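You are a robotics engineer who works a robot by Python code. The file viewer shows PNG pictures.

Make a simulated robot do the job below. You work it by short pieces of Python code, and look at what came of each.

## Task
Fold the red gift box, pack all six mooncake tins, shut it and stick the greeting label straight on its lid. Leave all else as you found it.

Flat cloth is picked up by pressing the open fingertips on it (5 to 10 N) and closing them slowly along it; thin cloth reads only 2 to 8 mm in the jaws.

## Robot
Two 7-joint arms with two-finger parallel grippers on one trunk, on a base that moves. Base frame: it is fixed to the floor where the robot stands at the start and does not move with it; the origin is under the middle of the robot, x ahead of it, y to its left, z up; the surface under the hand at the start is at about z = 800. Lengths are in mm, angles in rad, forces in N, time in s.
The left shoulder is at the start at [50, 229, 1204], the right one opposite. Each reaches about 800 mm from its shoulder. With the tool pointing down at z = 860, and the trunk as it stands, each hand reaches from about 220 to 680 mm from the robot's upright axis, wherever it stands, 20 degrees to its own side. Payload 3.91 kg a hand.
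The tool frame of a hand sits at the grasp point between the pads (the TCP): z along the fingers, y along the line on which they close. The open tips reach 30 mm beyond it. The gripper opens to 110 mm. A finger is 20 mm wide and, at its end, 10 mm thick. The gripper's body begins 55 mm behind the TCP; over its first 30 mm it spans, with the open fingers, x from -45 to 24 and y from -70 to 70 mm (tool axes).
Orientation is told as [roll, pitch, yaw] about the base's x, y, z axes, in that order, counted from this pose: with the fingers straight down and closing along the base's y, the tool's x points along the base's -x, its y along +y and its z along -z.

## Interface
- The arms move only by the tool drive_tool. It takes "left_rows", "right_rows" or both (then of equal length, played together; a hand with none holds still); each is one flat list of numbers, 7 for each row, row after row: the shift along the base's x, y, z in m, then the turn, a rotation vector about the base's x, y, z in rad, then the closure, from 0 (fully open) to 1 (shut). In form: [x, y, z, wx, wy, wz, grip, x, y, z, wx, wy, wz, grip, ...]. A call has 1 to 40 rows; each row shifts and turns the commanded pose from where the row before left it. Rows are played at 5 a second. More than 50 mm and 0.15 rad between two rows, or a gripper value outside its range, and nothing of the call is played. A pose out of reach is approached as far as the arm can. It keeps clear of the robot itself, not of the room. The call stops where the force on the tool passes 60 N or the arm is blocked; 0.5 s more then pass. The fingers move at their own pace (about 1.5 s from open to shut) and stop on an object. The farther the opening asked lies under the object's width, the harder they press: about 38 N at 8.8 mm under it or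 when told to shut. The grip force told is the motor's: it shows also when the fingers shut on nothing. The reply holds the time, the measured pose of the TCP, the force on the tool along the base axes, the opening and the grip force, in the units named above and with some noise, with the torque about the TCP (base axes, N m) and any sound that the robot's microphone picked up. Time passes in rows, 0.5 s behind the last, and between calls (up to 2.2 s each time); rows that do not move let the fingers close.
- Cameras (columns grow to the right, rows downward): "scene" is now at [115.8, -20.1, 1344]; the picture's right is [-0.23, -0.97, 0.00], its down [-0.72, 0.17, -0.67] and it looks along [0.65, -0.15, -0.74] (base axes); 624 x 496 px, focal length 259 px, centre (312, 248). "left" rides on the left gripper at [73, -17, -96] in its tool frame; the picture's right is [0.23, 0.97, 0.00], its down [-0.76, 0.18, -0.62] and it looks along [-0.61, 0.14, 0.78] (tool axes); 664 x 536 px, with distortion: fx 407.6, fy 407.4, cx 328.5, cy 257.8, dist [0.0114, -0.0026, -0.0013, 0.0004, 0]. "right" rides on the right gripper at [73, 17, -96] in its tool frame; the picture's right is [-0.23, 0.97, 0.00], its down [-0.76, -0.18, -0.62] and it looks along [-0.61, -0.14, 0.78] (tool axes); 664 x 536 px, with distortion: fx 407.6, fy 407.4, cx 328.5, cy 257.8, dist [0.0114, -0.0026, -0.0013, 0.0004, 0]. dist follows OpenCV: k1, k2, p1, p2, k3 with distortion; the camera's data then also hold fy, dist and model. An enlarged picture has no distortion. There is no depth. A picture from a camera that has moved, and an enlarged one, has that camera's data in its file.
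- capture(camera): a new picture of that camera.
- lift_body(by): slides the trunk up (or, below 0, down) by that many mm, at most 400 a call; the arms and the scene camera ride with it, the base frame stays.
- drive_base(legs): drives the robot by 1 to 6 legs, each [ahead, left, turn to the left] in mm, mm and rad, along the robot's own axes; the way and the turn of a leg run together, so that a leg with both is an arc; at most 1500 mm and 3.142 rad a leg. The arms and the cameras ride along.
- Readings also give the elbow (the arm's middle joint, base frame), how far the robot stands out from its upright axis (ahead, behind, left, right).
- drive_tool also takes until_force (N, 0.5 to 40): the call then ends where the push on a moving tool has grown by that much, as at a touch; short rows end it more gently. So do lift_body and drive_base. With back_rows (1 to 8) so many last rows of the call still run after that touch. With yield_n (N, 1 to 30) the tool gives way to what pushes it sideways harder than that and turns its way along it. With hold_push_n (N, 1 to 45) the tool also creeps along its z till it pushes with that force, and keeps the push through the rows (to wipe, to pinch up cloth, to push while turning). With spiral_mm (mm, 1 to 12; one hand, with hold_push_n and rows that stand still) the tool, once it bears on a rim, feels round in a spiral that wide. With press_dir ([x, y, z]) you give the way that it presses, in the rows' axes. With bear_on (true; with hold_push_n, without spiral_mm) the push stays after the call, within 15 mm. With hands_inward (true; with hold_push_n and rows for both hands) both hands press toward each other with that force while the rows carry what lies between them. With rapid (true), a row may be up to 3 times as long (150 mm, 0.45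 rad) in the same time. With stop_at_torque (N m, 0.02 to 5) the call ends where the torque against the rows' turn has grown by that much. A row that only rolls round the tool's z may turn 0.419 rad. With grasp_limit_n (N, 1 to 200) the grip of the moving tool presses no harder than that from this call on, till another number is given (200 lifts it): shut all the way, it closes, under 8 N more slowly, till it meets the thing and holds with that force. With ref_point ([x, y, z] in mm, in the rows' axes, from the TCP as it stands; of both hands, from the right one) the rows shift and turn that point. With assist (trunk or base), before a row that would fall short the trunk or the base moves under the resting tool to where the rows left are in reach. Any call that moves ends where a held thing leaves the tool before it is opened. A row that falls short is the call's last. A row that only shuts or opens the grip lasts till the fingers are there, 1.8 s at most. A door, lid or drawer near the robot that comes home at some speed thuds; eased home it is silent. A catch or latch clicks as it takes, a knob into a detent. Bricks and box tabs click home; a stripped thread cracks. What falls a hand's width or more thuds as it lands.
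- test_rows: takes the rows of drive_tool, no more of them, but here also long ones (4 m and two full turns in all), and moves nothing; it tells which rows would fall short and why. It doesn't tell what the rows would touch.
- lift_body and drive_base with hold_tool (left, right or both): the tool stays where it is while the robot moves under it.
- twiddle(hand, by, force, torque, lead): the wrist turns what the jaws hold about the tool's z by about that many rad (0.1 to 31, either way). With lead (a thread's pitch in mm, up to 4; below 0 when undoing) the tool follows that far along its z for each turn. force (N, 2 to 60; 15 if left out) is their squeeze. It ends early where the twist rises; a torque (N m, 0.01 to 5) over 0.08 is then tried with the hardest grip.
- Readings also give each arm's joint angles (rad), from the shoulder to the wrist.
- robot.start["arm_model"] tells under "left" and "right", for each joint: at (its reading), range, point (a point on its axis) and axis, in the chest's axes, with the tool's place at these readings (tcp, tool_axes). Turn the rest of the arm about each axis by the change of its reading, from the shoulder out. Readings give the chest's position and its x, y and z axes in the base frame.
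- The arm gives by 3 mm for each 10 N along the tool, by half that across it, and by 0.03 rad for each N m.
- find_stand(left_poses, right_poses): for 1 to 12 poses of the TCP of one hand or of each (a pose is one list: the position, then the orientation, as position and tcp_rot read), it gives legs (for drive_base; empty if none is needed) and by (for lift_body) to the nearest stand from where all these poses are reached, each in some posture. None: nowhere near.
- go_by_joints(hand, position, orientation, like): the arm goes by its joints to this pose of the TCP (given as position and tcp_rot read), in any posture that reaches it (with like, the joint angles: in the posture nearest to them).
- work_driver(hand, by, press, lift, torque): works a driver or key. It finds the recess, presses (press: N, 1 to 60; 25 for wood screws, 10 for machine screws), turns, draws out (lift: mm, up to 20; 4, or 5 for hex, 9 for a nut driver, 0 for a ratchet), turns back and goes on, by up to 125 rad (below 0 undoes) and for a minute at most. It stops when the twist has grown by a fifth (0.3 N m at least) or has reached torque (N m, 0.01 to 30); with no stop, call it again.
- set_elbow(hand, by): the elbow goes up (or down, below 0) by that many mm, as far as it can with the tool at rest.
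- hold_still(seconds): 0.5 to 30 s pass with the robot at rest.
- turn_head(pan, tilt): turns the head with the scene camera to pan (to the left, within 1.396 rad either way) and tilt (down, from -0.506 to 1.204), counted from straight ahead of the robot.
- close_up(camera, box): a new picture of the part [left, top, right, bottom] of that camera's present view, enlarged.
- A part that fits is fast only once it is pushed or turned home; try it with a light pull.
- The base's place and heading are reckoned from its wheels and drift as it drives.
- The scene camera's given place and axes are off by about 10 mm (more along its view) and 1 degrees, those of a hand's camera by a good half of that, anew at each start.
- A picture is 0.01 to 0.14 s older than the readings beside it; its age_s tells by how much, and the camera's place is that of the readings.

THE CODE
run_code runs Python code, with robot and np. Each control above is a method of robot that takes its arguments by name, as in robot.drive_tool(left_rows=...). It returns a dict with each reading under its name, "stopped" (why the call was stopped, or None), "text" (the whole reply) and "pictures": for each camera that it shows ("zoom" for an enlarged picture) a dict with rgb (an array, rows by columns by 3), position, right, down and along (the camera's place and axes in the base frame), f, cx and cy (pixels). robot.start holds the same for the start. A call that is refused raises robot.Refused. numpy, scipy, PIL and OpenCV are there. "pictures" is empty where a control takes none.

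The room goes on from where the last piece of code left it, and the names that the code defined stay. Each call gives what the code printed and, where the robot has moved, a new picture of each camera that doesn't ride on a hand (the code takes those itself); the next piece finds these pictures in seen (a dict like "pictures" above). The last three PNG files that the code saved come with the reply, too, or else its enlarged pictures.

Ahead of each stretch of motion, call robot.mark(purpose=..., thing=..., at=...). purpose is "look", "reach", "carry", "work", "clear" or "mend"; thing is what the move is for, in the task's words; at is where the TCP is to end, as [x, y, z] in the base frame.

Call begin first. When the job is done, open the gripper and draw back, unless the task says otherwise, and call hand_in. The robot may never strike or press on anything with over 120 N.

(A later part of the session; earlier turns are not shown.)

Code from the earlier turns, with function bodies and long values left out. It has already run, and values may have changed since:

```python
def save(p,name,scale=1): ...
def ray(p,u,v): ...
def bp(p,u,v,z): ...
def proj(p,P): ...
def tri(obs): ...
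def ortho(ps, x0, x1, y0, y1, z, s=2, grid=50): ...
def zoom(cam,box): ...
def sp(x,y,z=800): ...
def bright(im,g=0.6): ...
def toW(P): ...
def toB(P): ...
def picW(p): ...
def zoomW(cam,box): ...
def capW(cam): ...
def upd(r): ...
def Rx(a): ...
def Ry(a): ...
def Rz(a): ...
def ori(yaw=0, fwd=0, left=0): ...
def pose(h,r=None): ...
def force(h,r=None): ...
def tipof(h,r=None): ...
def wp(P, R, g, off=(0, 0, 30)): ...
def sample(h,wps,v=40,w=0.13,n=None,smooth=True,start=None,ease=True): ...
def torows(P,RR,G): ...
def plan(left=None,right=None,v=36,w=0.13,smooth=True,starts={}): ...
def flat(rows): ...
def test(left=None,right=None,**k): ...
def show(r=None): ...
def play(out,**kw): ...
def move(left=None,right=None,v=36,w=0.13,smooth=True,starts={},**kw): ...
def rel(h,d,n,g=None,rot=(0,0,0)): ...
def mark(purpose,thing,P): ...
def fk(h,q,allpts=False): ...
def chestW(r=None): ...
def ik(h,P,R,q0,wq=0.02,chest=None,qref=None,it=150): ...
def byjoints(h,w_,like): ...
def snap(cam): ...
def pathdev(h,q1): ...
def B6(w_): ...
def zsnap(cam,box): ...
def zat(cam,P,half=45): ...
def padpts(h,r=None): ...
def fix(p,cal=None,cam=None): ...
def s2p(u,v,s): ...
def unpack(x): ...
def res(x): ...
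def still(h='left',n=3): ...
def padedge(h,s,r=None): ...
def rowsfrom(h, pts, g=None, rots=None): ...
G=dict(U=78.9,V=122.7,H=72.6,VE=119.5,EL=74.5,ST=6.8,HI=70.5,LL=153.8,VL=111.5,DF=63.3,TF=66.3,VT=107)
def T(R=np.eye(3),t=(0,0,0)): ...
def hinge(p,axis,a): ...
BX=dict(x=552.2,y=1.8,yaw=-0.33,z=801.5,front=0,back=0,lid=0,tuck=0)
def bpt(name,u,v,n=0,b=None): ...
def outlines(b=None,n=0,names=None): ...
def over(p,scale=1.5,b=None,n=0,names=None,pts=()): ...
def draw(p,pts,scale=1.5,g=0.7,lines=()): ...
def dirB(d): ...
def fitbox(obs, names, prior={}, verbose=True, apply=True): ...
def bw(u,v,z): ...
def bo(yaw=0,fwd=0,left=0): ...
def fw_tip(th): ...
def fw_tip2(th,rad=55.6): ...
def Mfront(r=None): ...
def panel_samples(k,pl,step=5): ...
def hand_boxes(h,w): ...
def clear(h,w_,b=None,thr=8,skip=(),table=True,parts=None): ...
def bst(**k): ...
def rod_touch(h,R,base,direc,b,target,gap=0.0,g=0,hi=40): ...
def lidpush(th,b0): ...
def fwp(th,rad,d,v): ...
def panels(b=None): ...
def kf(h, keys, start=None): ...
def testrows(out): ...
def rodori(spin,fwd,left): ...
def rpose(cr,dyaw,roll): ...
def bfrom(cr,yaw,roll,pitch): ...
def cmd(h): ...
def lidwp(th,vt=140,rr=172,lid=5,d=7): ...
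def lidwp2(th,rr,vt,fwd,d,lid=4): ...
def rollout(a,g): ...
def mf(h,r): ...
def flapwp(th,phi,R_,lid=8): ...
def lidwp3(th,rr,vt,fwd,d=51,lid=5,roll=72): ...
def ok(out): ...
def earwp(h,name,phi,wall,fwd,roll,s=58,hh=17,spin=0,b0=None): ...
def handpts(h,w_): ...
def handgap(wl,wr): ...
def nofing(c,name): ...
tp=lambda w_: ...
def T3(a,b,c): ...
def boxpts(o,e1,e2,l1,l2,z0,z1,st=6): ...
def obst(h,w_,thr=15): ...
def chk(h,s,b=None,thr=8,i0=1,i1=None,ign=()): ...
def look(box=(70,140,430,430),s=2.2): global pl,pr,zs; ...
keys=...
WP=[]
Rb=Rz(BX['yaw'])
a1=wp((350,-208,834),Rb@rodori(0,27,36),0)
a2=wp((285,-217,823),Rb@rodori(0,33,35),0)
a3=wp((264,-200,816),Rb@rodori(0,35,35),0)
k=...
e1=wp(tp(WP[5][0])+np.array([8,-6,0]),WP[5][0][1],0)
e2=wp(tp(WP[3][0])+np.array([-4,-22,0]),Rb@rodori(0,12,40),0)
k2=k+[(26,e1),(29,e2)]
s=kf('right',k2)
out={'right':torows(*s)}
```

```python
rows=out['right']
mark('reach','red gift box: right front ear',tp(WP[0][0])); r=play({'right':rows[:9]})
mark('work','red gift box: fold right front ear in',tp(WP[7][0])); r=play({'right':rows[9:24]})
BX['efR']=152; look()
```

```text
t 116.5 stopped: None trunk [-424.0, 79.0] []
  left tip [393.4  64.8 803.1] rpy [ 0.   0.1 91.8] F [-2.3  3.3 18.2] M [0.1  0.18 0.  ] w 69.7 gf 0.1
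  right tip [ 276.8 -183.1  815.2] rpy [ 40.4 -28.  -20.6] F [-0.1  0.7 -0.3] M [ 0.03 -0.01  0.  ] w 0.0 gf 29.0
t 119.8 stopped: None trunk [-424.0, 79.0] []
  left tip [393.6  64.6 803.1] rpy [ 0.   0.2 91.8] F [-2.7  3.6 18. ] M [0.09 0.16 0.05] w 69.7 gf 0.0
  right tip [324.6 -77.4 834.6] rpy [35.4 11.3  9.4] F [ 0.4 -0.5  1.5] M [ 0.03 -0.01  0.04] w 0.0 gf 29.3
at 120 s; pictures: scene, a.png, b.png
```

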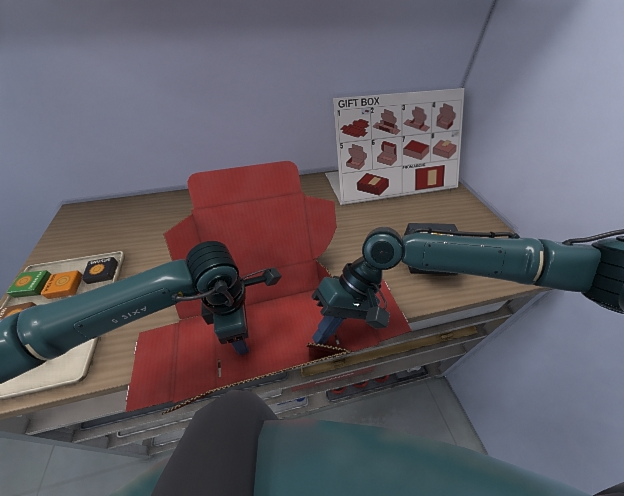

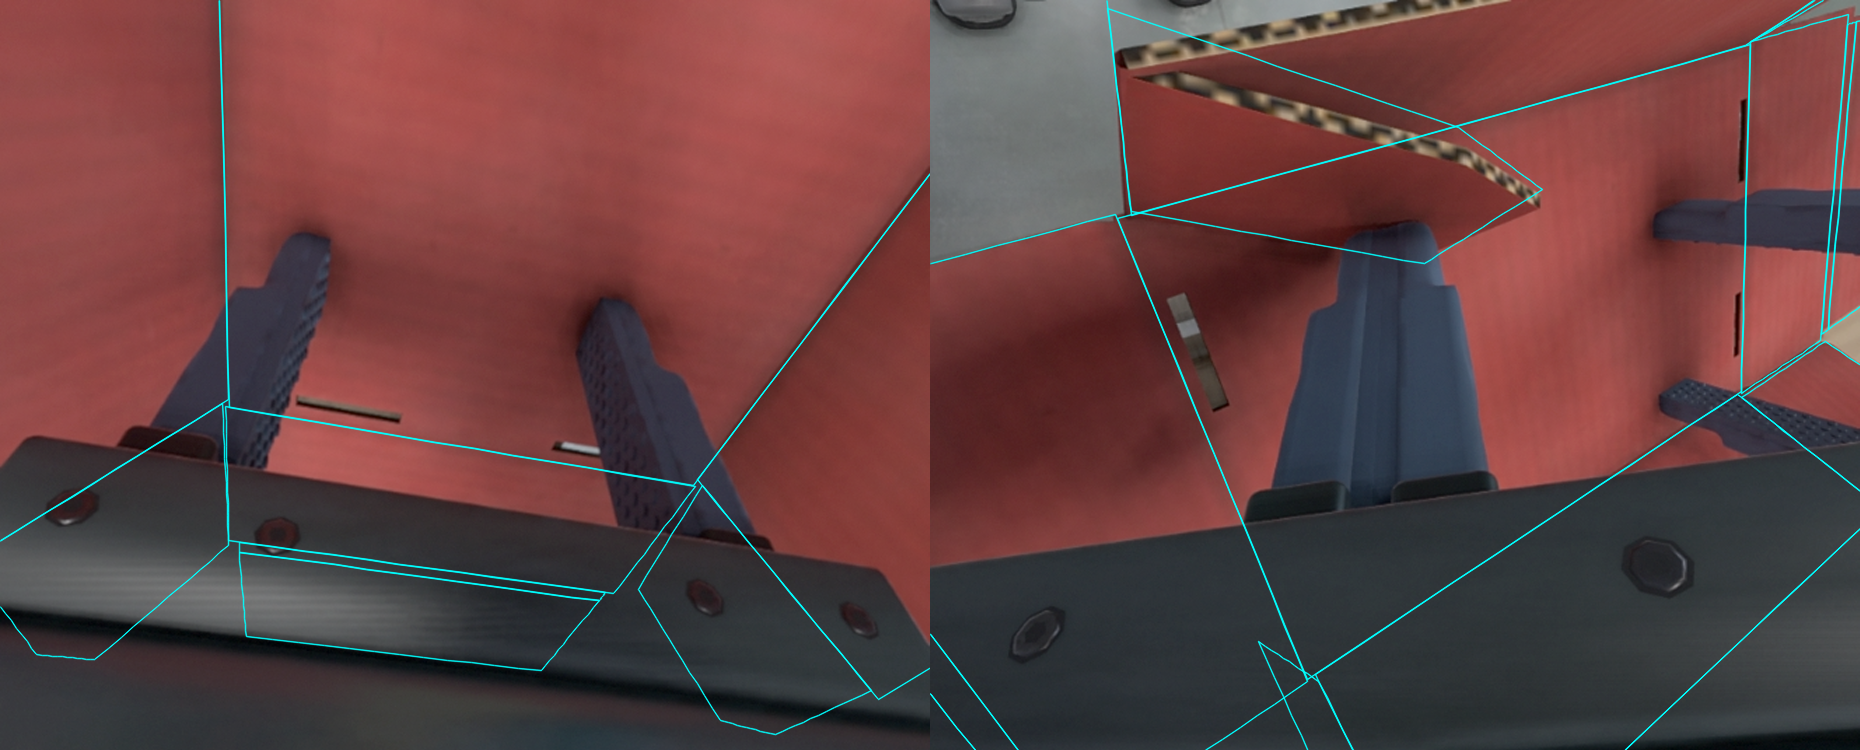

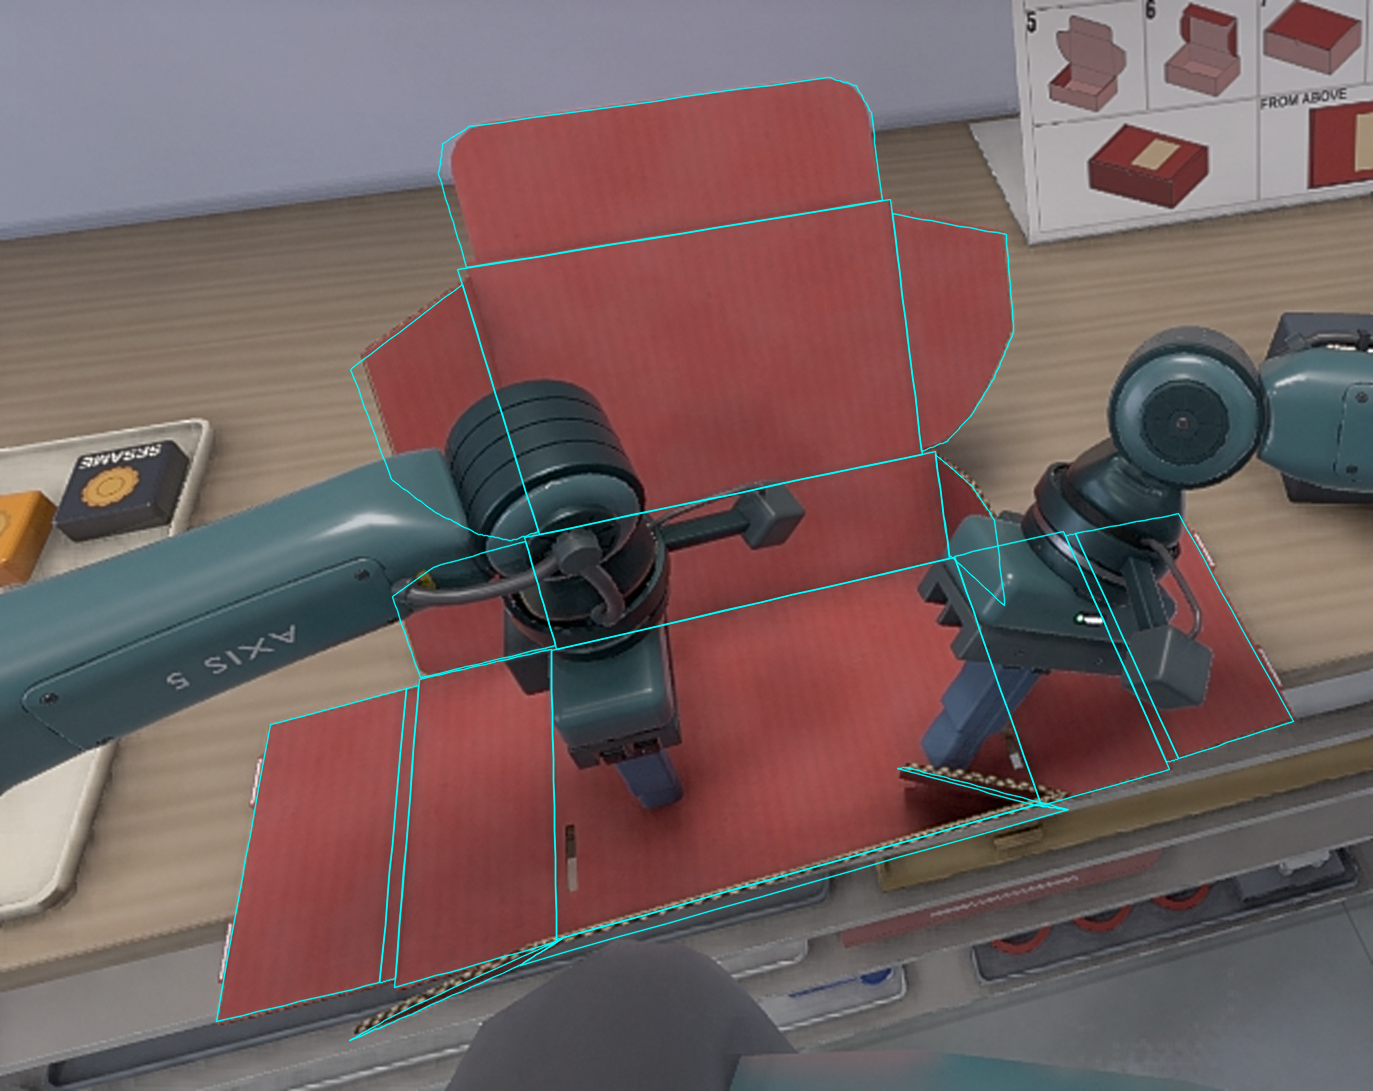

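```python
BX['front']=71; BX['efR']=80
def wingwp(h,name,th,fwd,roll,d=55,u=-64,spin=0,b0=None,gap=0):
    b=dict(b0 or BX); b[name]=th; sv=1 if name[1]=='L' else -1
    R_=Rz(b['yaw'])@rodori(spin,fwd,-sv*roll); M=panels(b)[name][0]
    P=rod_touch(h,R_,(M@np.array([u,sv*(122.7+d),0,1]))[:3],-M[:3,2],b,[name],hi=60,gap=gap)
    return wp(P,R_,0),b
WG=[]
for th,fwd,roll,u in [(0,48,35,-66),(15,48,35,-66),(35,46,38,-64),(55,44,40,-62),(75,40,42,-60),(92,36,42,-58)]:
    w_,b_=wingwp('right','oR',th,fwd,roll,u=u); WG.append((w_,b_))
    print(th,np.round(tp(w_),1),[c for c in clear('right',w_,b_,thr=12)+obst('right',w_)])
print(np.round(bpt('oR',-80,-178),1))
```

```text
0 [ 317.8 -181.4  769.2] [('tip+', 'oR', 6.1), ('fin+', 'oR', 0.1), ('tip-', 'oR', 11.7), ('fin-', 'oR', 7.4), ('tip+', 'sR', 11.8), ('fin+', 'sR', 9.2), ('fin-', 'sR', 9.8)]
15 [ 318.  -187.2  787.1] [('tip+', 'oR', 5.8), ('fin+', 'oR', 0.0), ('fin-', 'oR', 11.1), ('tip+', 'sR', 8.0), ('fin+', 'sR', 6.2), ('fin-', 'sR', 11.8), ('fin+', 'iR', 10.1)]
35 [ 319.9 -184.8  814. ] [('tip+', 'oR', 6.0), ('fin+', 'oR', 0.0), ('tip+', 'sR', 5.7), ('fin+', 'sR', -0.5), ('tip+', 'iR', 6.9), ('fin+', 'iR', 2.1)]
55 [ 321.5 -170.4  837.8] [('tip+', 'oR', 3.9), ('fin+', 'oR', 0.0), ('tip+', 'sR', 5.8), ('fin+', 'sR', 0.4), ('tip+', 'iR', 6.4), ('fin+', 'iR', 0.4)]
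75 [ 322.9 -150.9  851.8] [('tip+', 'efR', 10.1), ('tip+', 'oR', -0.0), ('fin+', 'oR', 3.1), ('tip-', 'oR', 7.3), ('tip+', 'sR', 6.8), ('fin+', 'sR', 4.1), ('tip+', 'iR', 9.9), ('fin+', 'iR', 4.1)]
92 [ 324.5 -136.1  856.9] [('tip+', 'efR', -2.3), ('fin+', 'efR', 6.8), ('tip-', 'efR', 3.3), ('tip+', 'oR', 0.0), ('fin+', 'oR', 9.6), ('tip-', 'oR', 7.1), ('tip+', 'sR', 10.0), ('fin+', 'sR', 10.3), ('fin+', 'iR', 10.8)]
[ 303.8 -182.1  801.5]
at 120 s; pictures: none, as the robot has not moved
```

```python
WG=[]
for th,fwd,roll,u,d in [(0,48,32,-69,44),(15,48,33,-69,44),(35,46,36,-68,45),(55,44,40,-66,48),(75,40,42,-63,53),(92,36,42,-60,55)]:
    w_,b_=wingwp('right','oR',th,fwd,roll,u=u,d=d); WG.append((w_,b_))
    print(th,np.round(tp(w_),1),[c for c in clear('right',w_,b_,thr=8)+obst('right',w_)])
Rb=Rz(BX['yaw'])
e1=wp(tp(WP[5][0])+np.array([8,-6,0]),WP[5][0][1],0)
e2=wp((344,-170,838),Rb@rodori(0,14,40),0)
e3=wp((300,-180,824),Rb@rodori(0,34,36),0)
e4=wp((280,-178,798),Rb@rodori(0,45,33),0)
e5=wp(tp(WG[0][0])+np.array([-16,0,-6]),WG[0][0][1],0)
k=[(2,e1),(5,e2),(8,e3),(10,e4),(12,e5),(14,WG[0][0])]
s=kf('right',k); chk('right',s,i0=4)
k2=k+[(17,WG[1][0]),(19,WG[2][0]),(21,WG[3][0]),(23,WG[4][0]),(26,WG[5][0])]
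s=kf('right',k2); out={'right':torows(*s)}; testrows(out)
print(np.round(s[0]+30*s[1][:,:,2],1))
```

```text
0 [ 314.5 -170.5  771.6] [('tip+', 'oR', 3.3), ('fin+', 'oR', 0.0), ('fin-', 'oR', 6.7)]
15 [ 314.7 -176.5  784.8] [('tip+', 'oR', 4.6), ('fin+', 'oR', 0.0)]
35 [ 315.7 -177.4  807.2] [('tip+', 'oR', 6.2), ('fin+', 'oR', 0.1), ('fin+', 'sR', 7.7)]
55 [ 317.4 -166.3  832.2] [('tip+', 'oR', 3.6), ('fin+', 'oR', 0.1), ('tip+', 'sR', 6.2), ('fin+', 'sR', 0.3), ('fin+', 'iR', 2.8)]
75 [ 320.  -152.1  849.5] [('tip+', 'oR', 0.1), ('fin+', 'oR', 5.4), ('fin+', 'sR', 6.6), ('fin+', 'iR', 6.7)]
92 [ 322.5 -134.9  856.8] [('tip+', 'efR', -2.8), ('fin+', 'efR', 6.3), ('tip-', 'efR', 2.5), ('tip+', 'oR', 0.1), ('tip-', 'oR', 6.1)]
   right 14 [('tip+', 'oR', 3.3), ('fin+', 'oR', 0.0), ('fin-', 'oR', 6.7)]
right 26 rows; max step 27.0 0.119
every row is in reach
[[ 324.6  -77.4  834.6]
 [ 344.5  -91.1  839.5]
 [ 354.1 -107.   841.8]
 [ 354.4 -130.1  841.2]
 [ 350.3 -155.8  839.7]
 [ 344.  -170.   838. ]
 [ 332.3 -174.3  834.9]
 [ 315.1 -177.7  830.2]
 [ 300.  -180.   824. ]
 [ 286.5 -179.7  812.7]
 [ 280.  -178.   798. ]
 [ 287.2 -173.5  778. ]
 [ 298.5 -170.5  765.6]
 [ 308.5 -170.5  767.7]
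 [ 314.5 -170.5  771.6]
 [ 314.6 -171.7  775.1]
 [ 314.6 -174.3  779.3]
 [ 314.7 -176.5  784.8]
 [ 315.  -177.3  794.7]
 [ 315.7 -177.4  807.2]
 [ 316.4 -173.2  820. ]
 [ 317.4 -166.3  832.2]
 [ 318.6 -159.3  842.3]
 [ 320.  -152.1  849.5]
 [ 321.  -146.   853.3]
 [ 321.9 -140.2  856. ]
 [ 322.5 -134.9  856.8]]
at 120 s; pictures: scene
```

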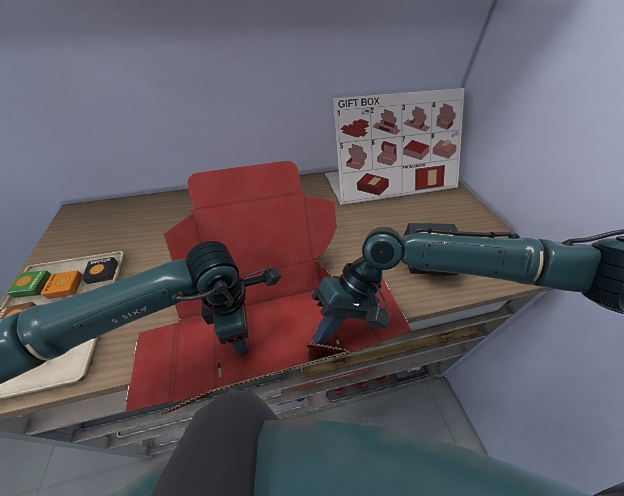

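```python
rows=out['right']
mark('reach','red gift box: right side wall',tp(WG[0][0])); r=play({'right':rows[:14]}); look()
```

```text
t 123.3 stopped: None trunk [-424.0, 79.0] []
  left tip [393.6  64.6 803.1] rpy [ 0.   0.2 91.8] F [-2.2  2.  18. ] M [0.12 0.17 0.05] w 69.7 gf 0.0
  right tip [ 312.8 -171.5  772.6] rpy [ 43.2 -39.  -28.8] F [0.3 0.9 0.8] M [ 0.   -0.04  0.01] w 0.0 gf 29.3
at 123 s; pictures: scene, a.png, b.png
```

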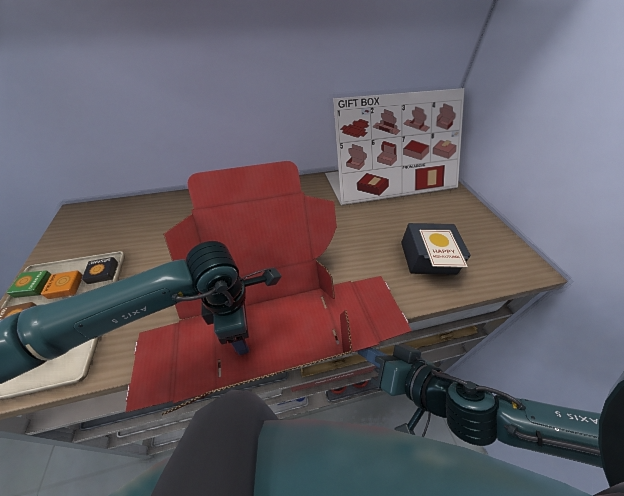

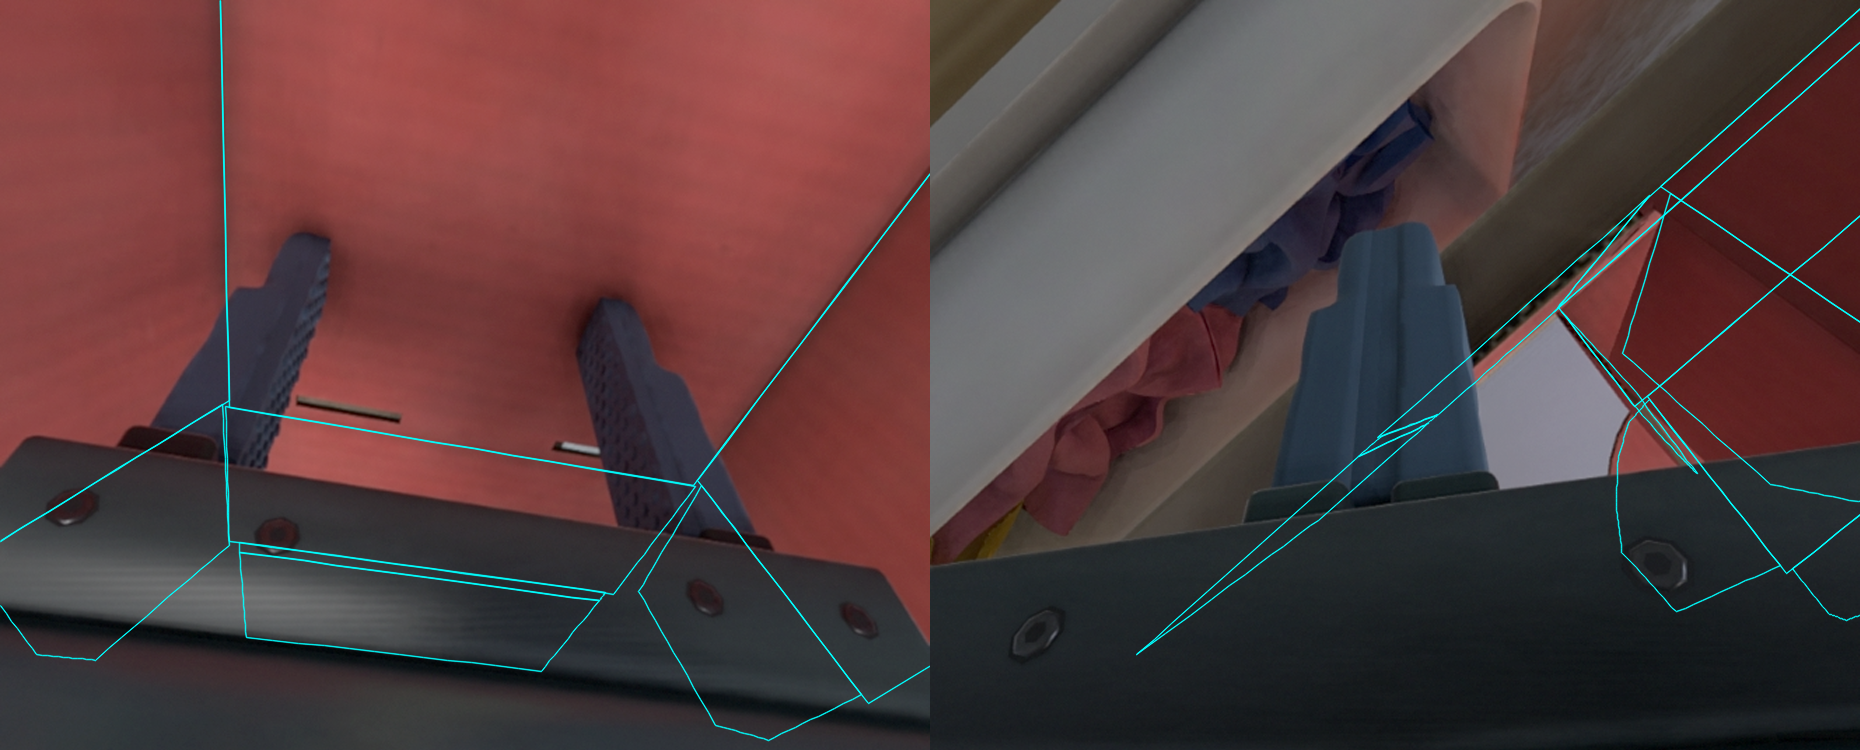

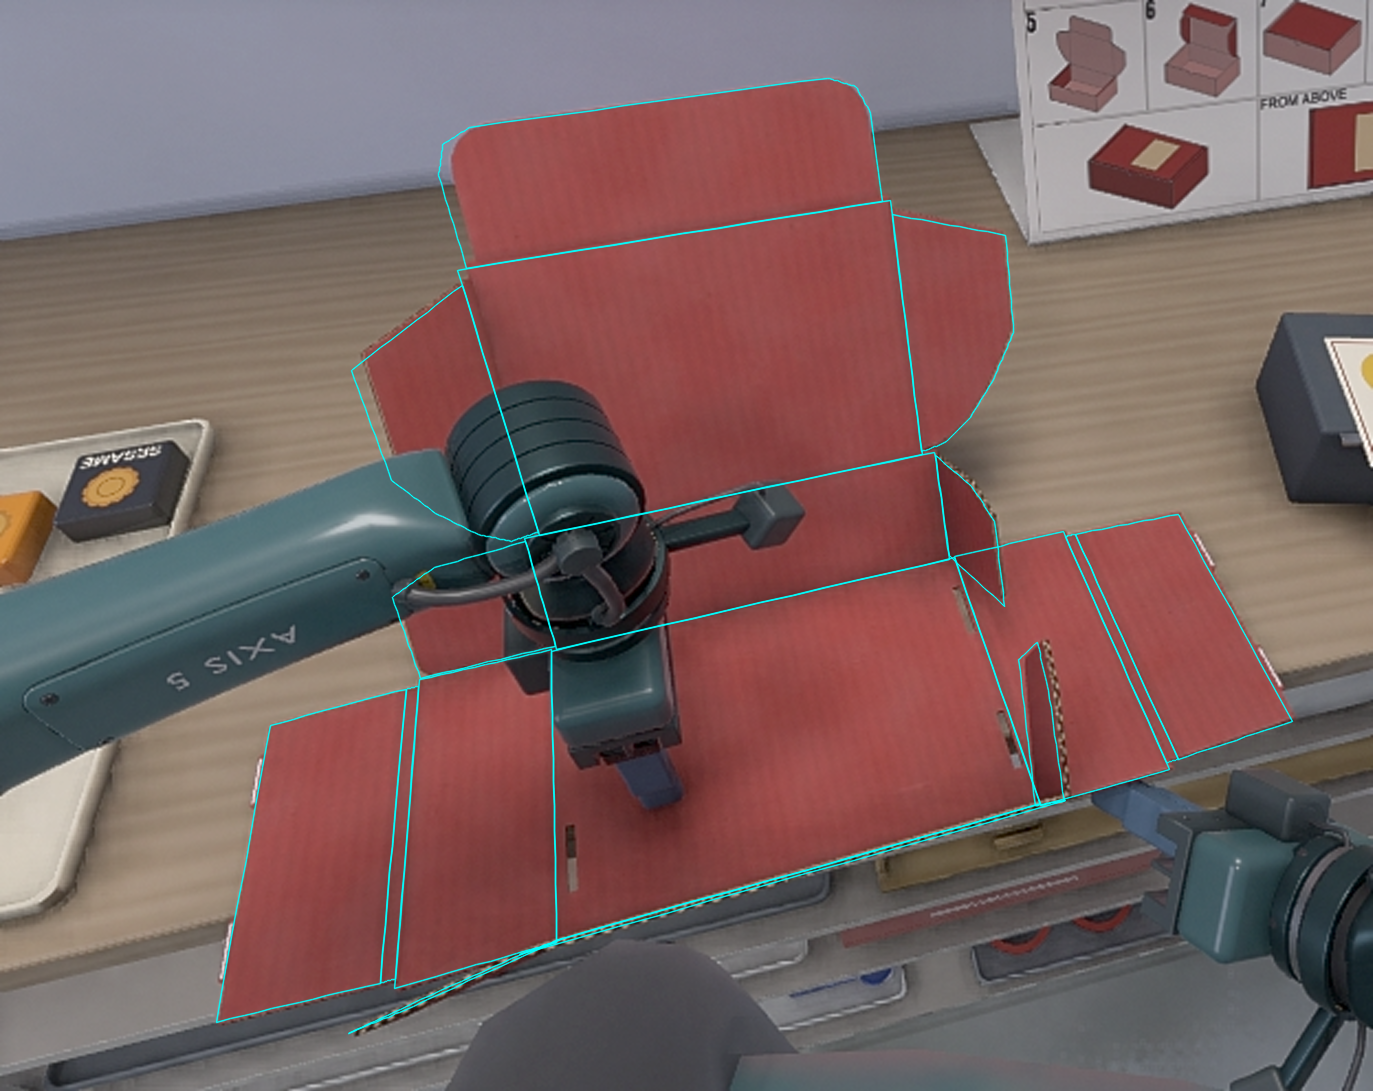

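```python
BX['efR']=77
zc=zsnap('scene',[345,150,465,210]); save(zc['rgb'],'c.png') if False else None
zc2=zsnap('scene',[400,155,462,200])
zl=zsnap('scene',[395,212,485,282])
from PIL import Image
Image.fromarray(zc['rgb']).resize((zc['rgb'].shape[1]*2,zc['rgb'].shape[0]*2),Image.LANCZOS).save('a.png')
Image.fromarray(zc2['rgb']).resize((zc2['rgb'].shape[1]*2,zc2['rgb'].shape[0]*2),Image.LANCZOS).save('b.png')
Image.fromarray(zl['rgb']).resize((zl['rgb'].shape[1]*2,zl['rgb'].shape[0]*2),Image.LANCZOS).save('c.png')
print(zc['rgb'].shape,zc2['rgb'].shape,zl['rgb'].shape)
```

```text
(496, 624, 3) (496, 624, 3) (496, 624, 3)
at 123 s; pictures: a.png, b.png, c.png
```

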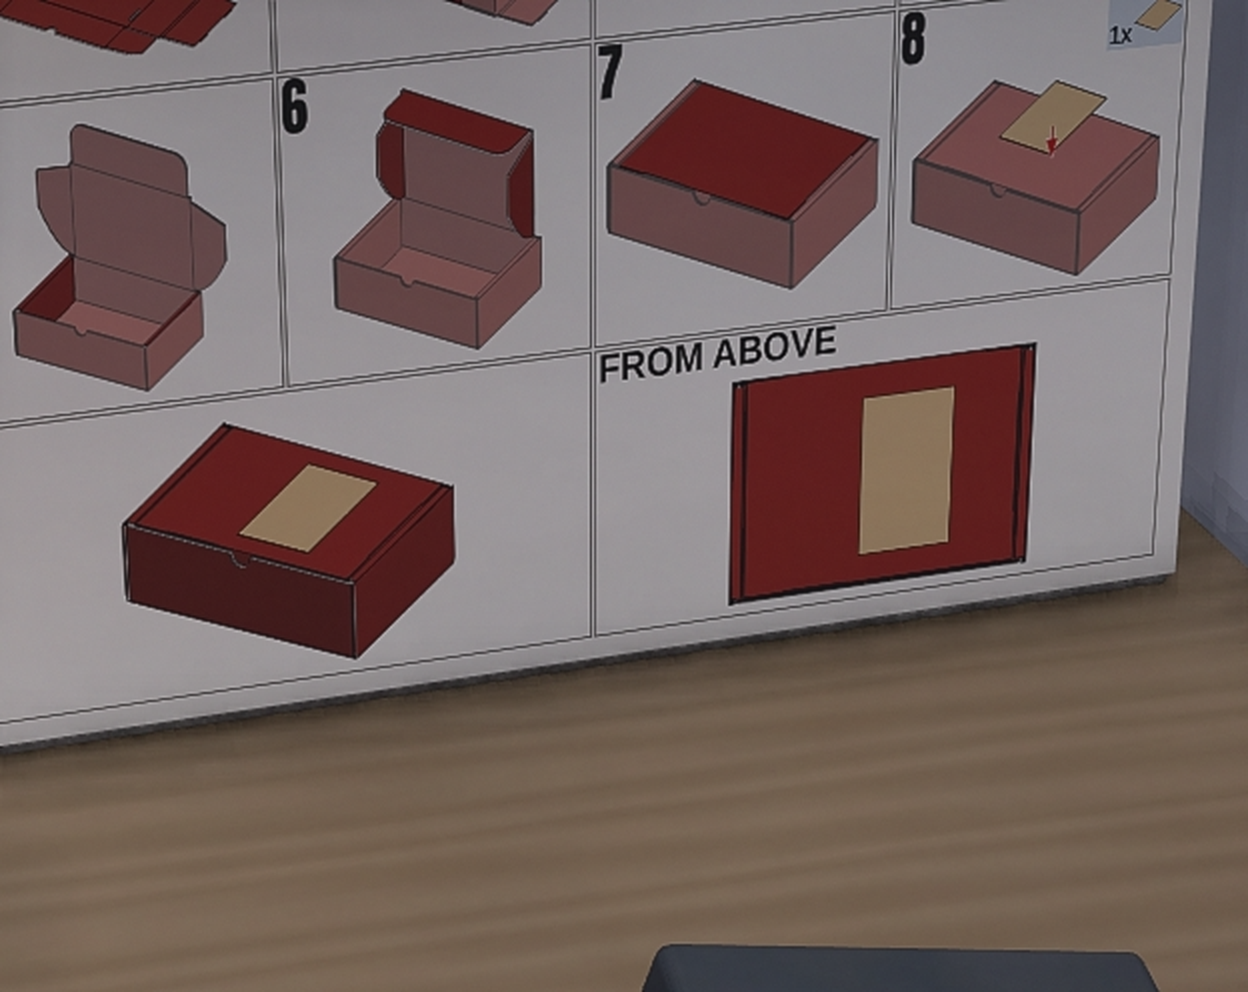

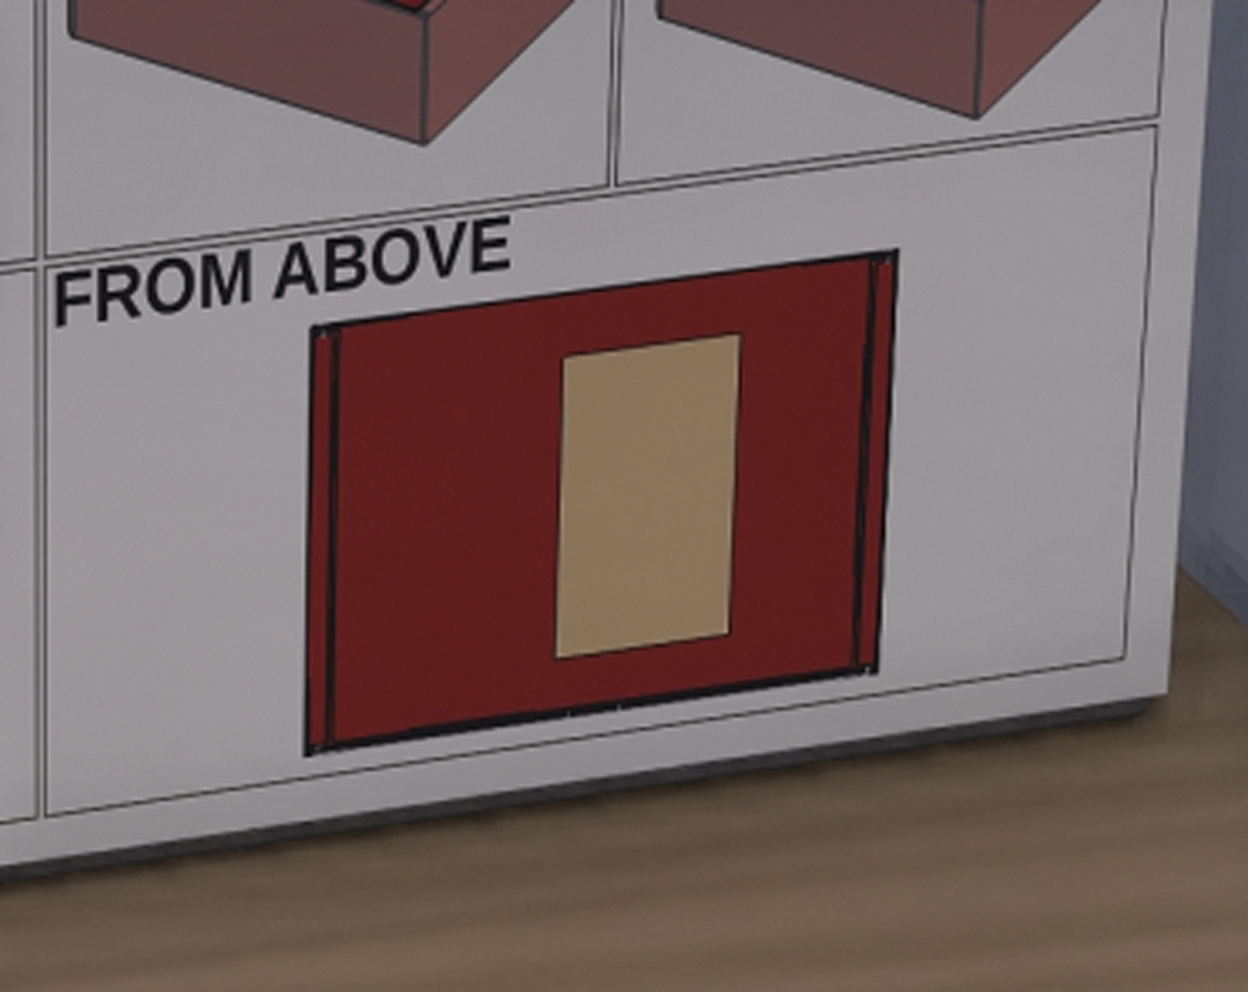

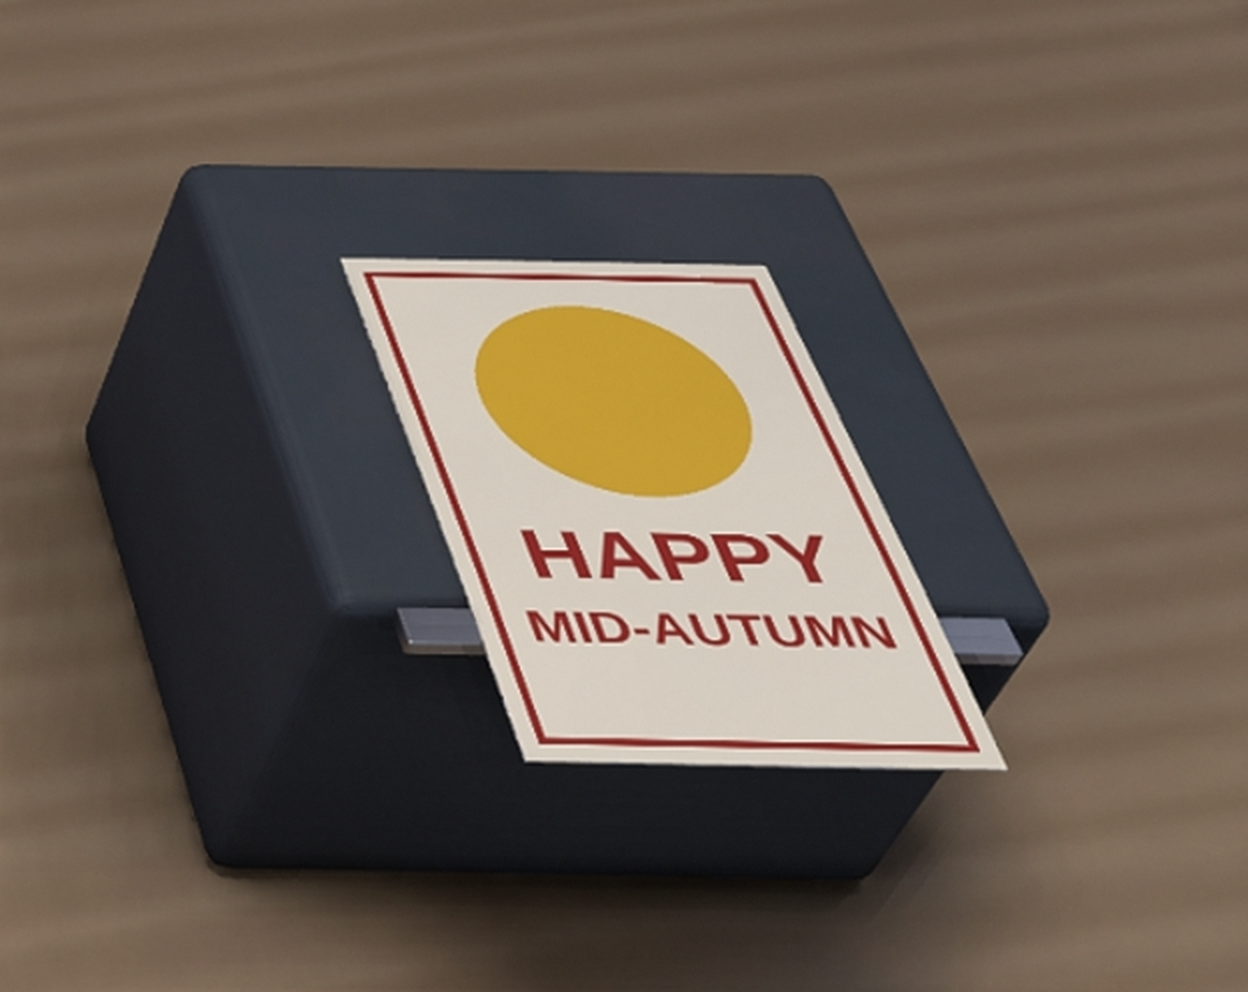

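```python
import cv2
Hh=cv2.getPerspectiveTransform(np.float32([(311,326),(899,249),(878,673),(304,755)]),np.float32([(80,123.7),(80,-123.7),(-80,-123.7),(-80,123.7)]))
q=cv2.perspectiveTransform(np.float32([[(563,358),(741,334),(730,633),(556,659)]]),Hh)[0]; print(q,q.mean(0))
LABEL_UV=q.mean(0); ZLAB=fix(zl) if 'fixed' not in zl else zl
mark('work','red gift box: raise right side wall',tp(WG[5][0])); r=play({'right':rows[14:21]})
BX['oR']=55; look()
```

```text
[[ 56.041  17.828]
 [ 56.177 -57.535]
 [-56.377 -58.054]
 [-56.929  16.864]] [ -0.272 -20.224]
t 125.1 stopped: None trunk [-424.0, 79.0] []
  left tip [392.9  64.7 803.1] rpy [-0.1  0.3 92.3] F [-0.6  0.9 18. ] M [0.04 0.2  0.26] w 69.7 gf 0.0
  right tip [ 314.4 -168.3  832.4] rpy [ 49.  -32.1 -29.6] F [-1.  -1.1 -3.2] M [-0.09  0.03 -0.02] w 0.0 gf 29.6
at 125 s; pictures: scene, a.png, b.png
```

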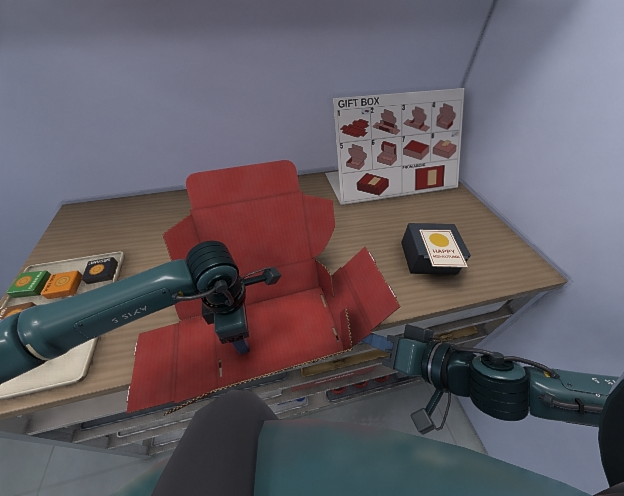

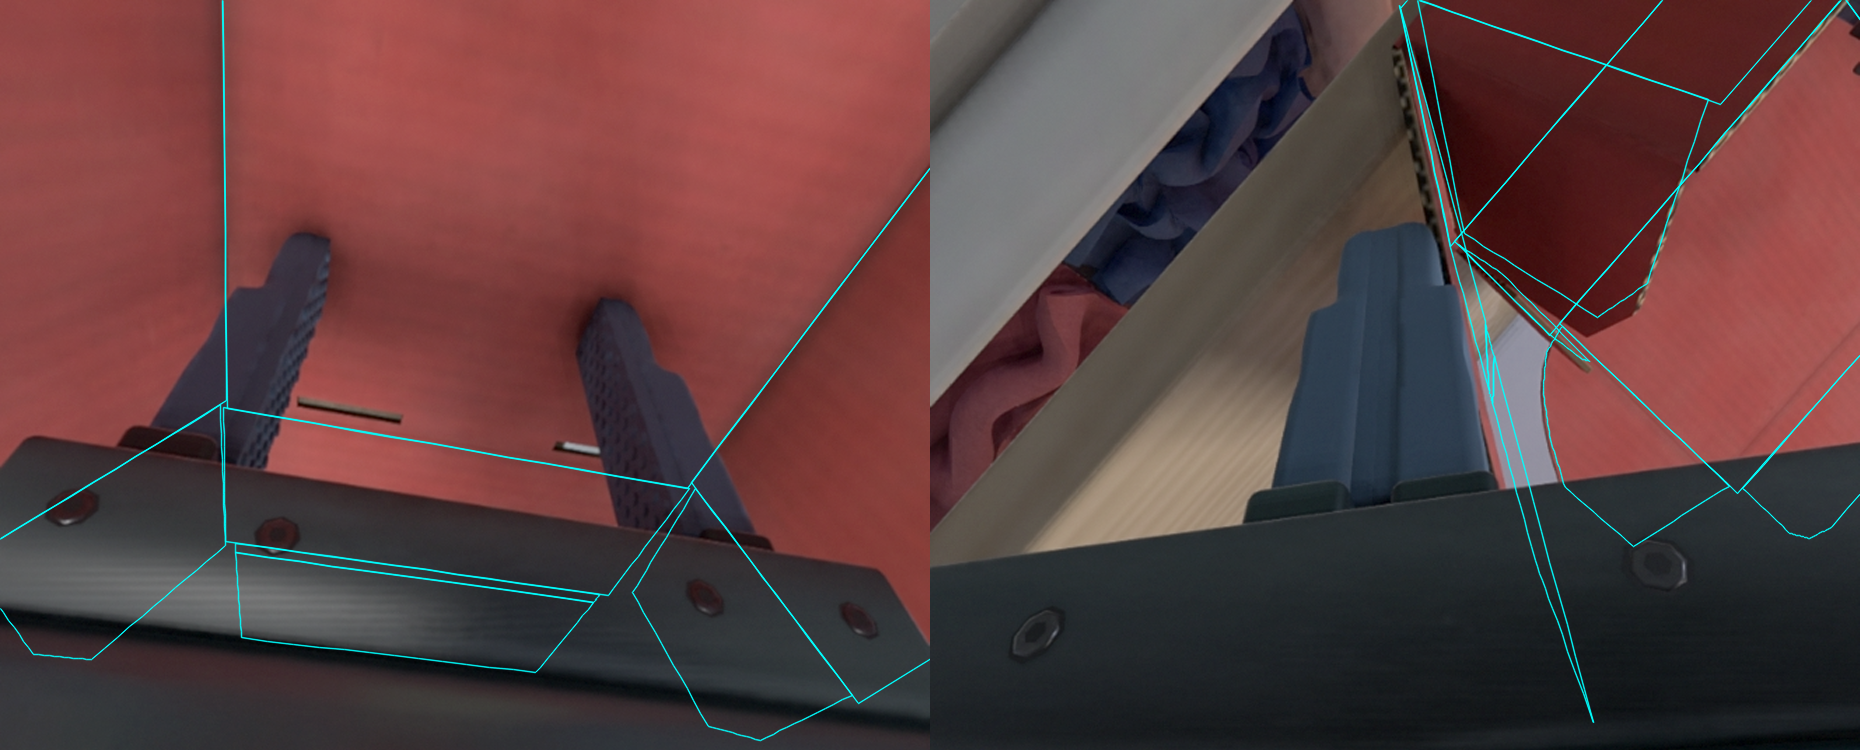

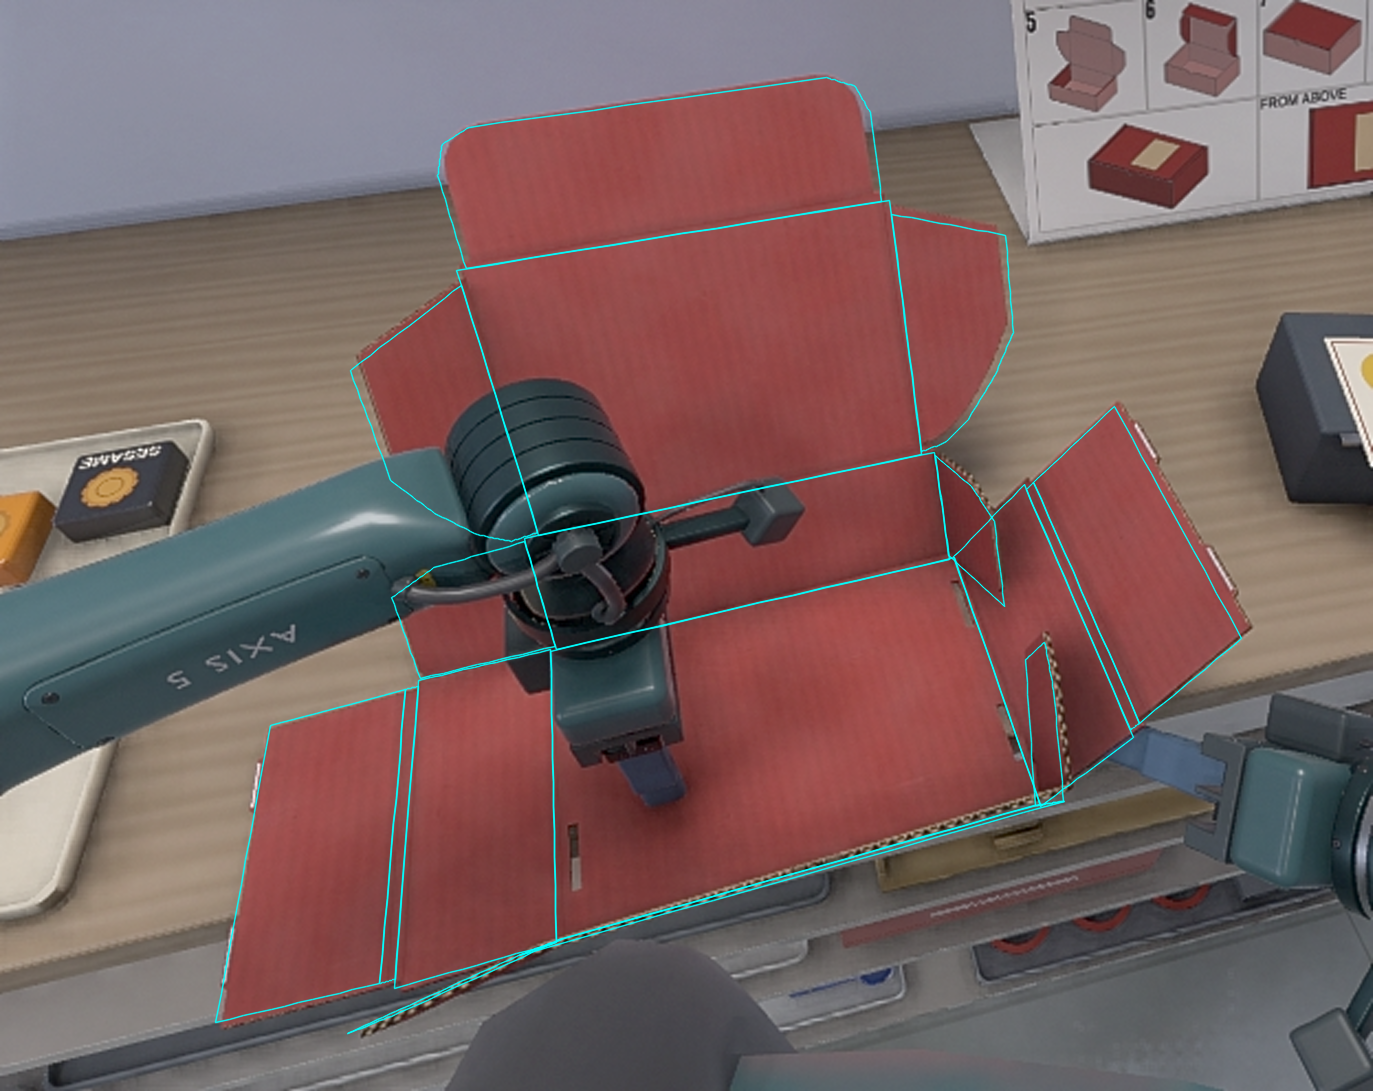

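```python
r=play({'right':rows[21:26]})
BX['oR']=90; BX['efR']=90; BX['ebR']=90; look()
```

```text
t 126.6 stopped: None trunk [-424.0, 79.0] []
  left tip [392.8  64.8 803. ] rpy [-0.1  0.2 92.1] F [-0.1  1.1 16.6] M [0.02 0.19 0.24] w 69.8 gf 0.0
  right tip [ 320.5 -138.4  858.6] rpy [ 48.1 -26.  -24.2] F [ 0.1 -3.2 -2.8] M [-0.12  0.   -0.03] w 0.0 gf 29.5
at 127 s; pictures: scene, a.png, b.png
```

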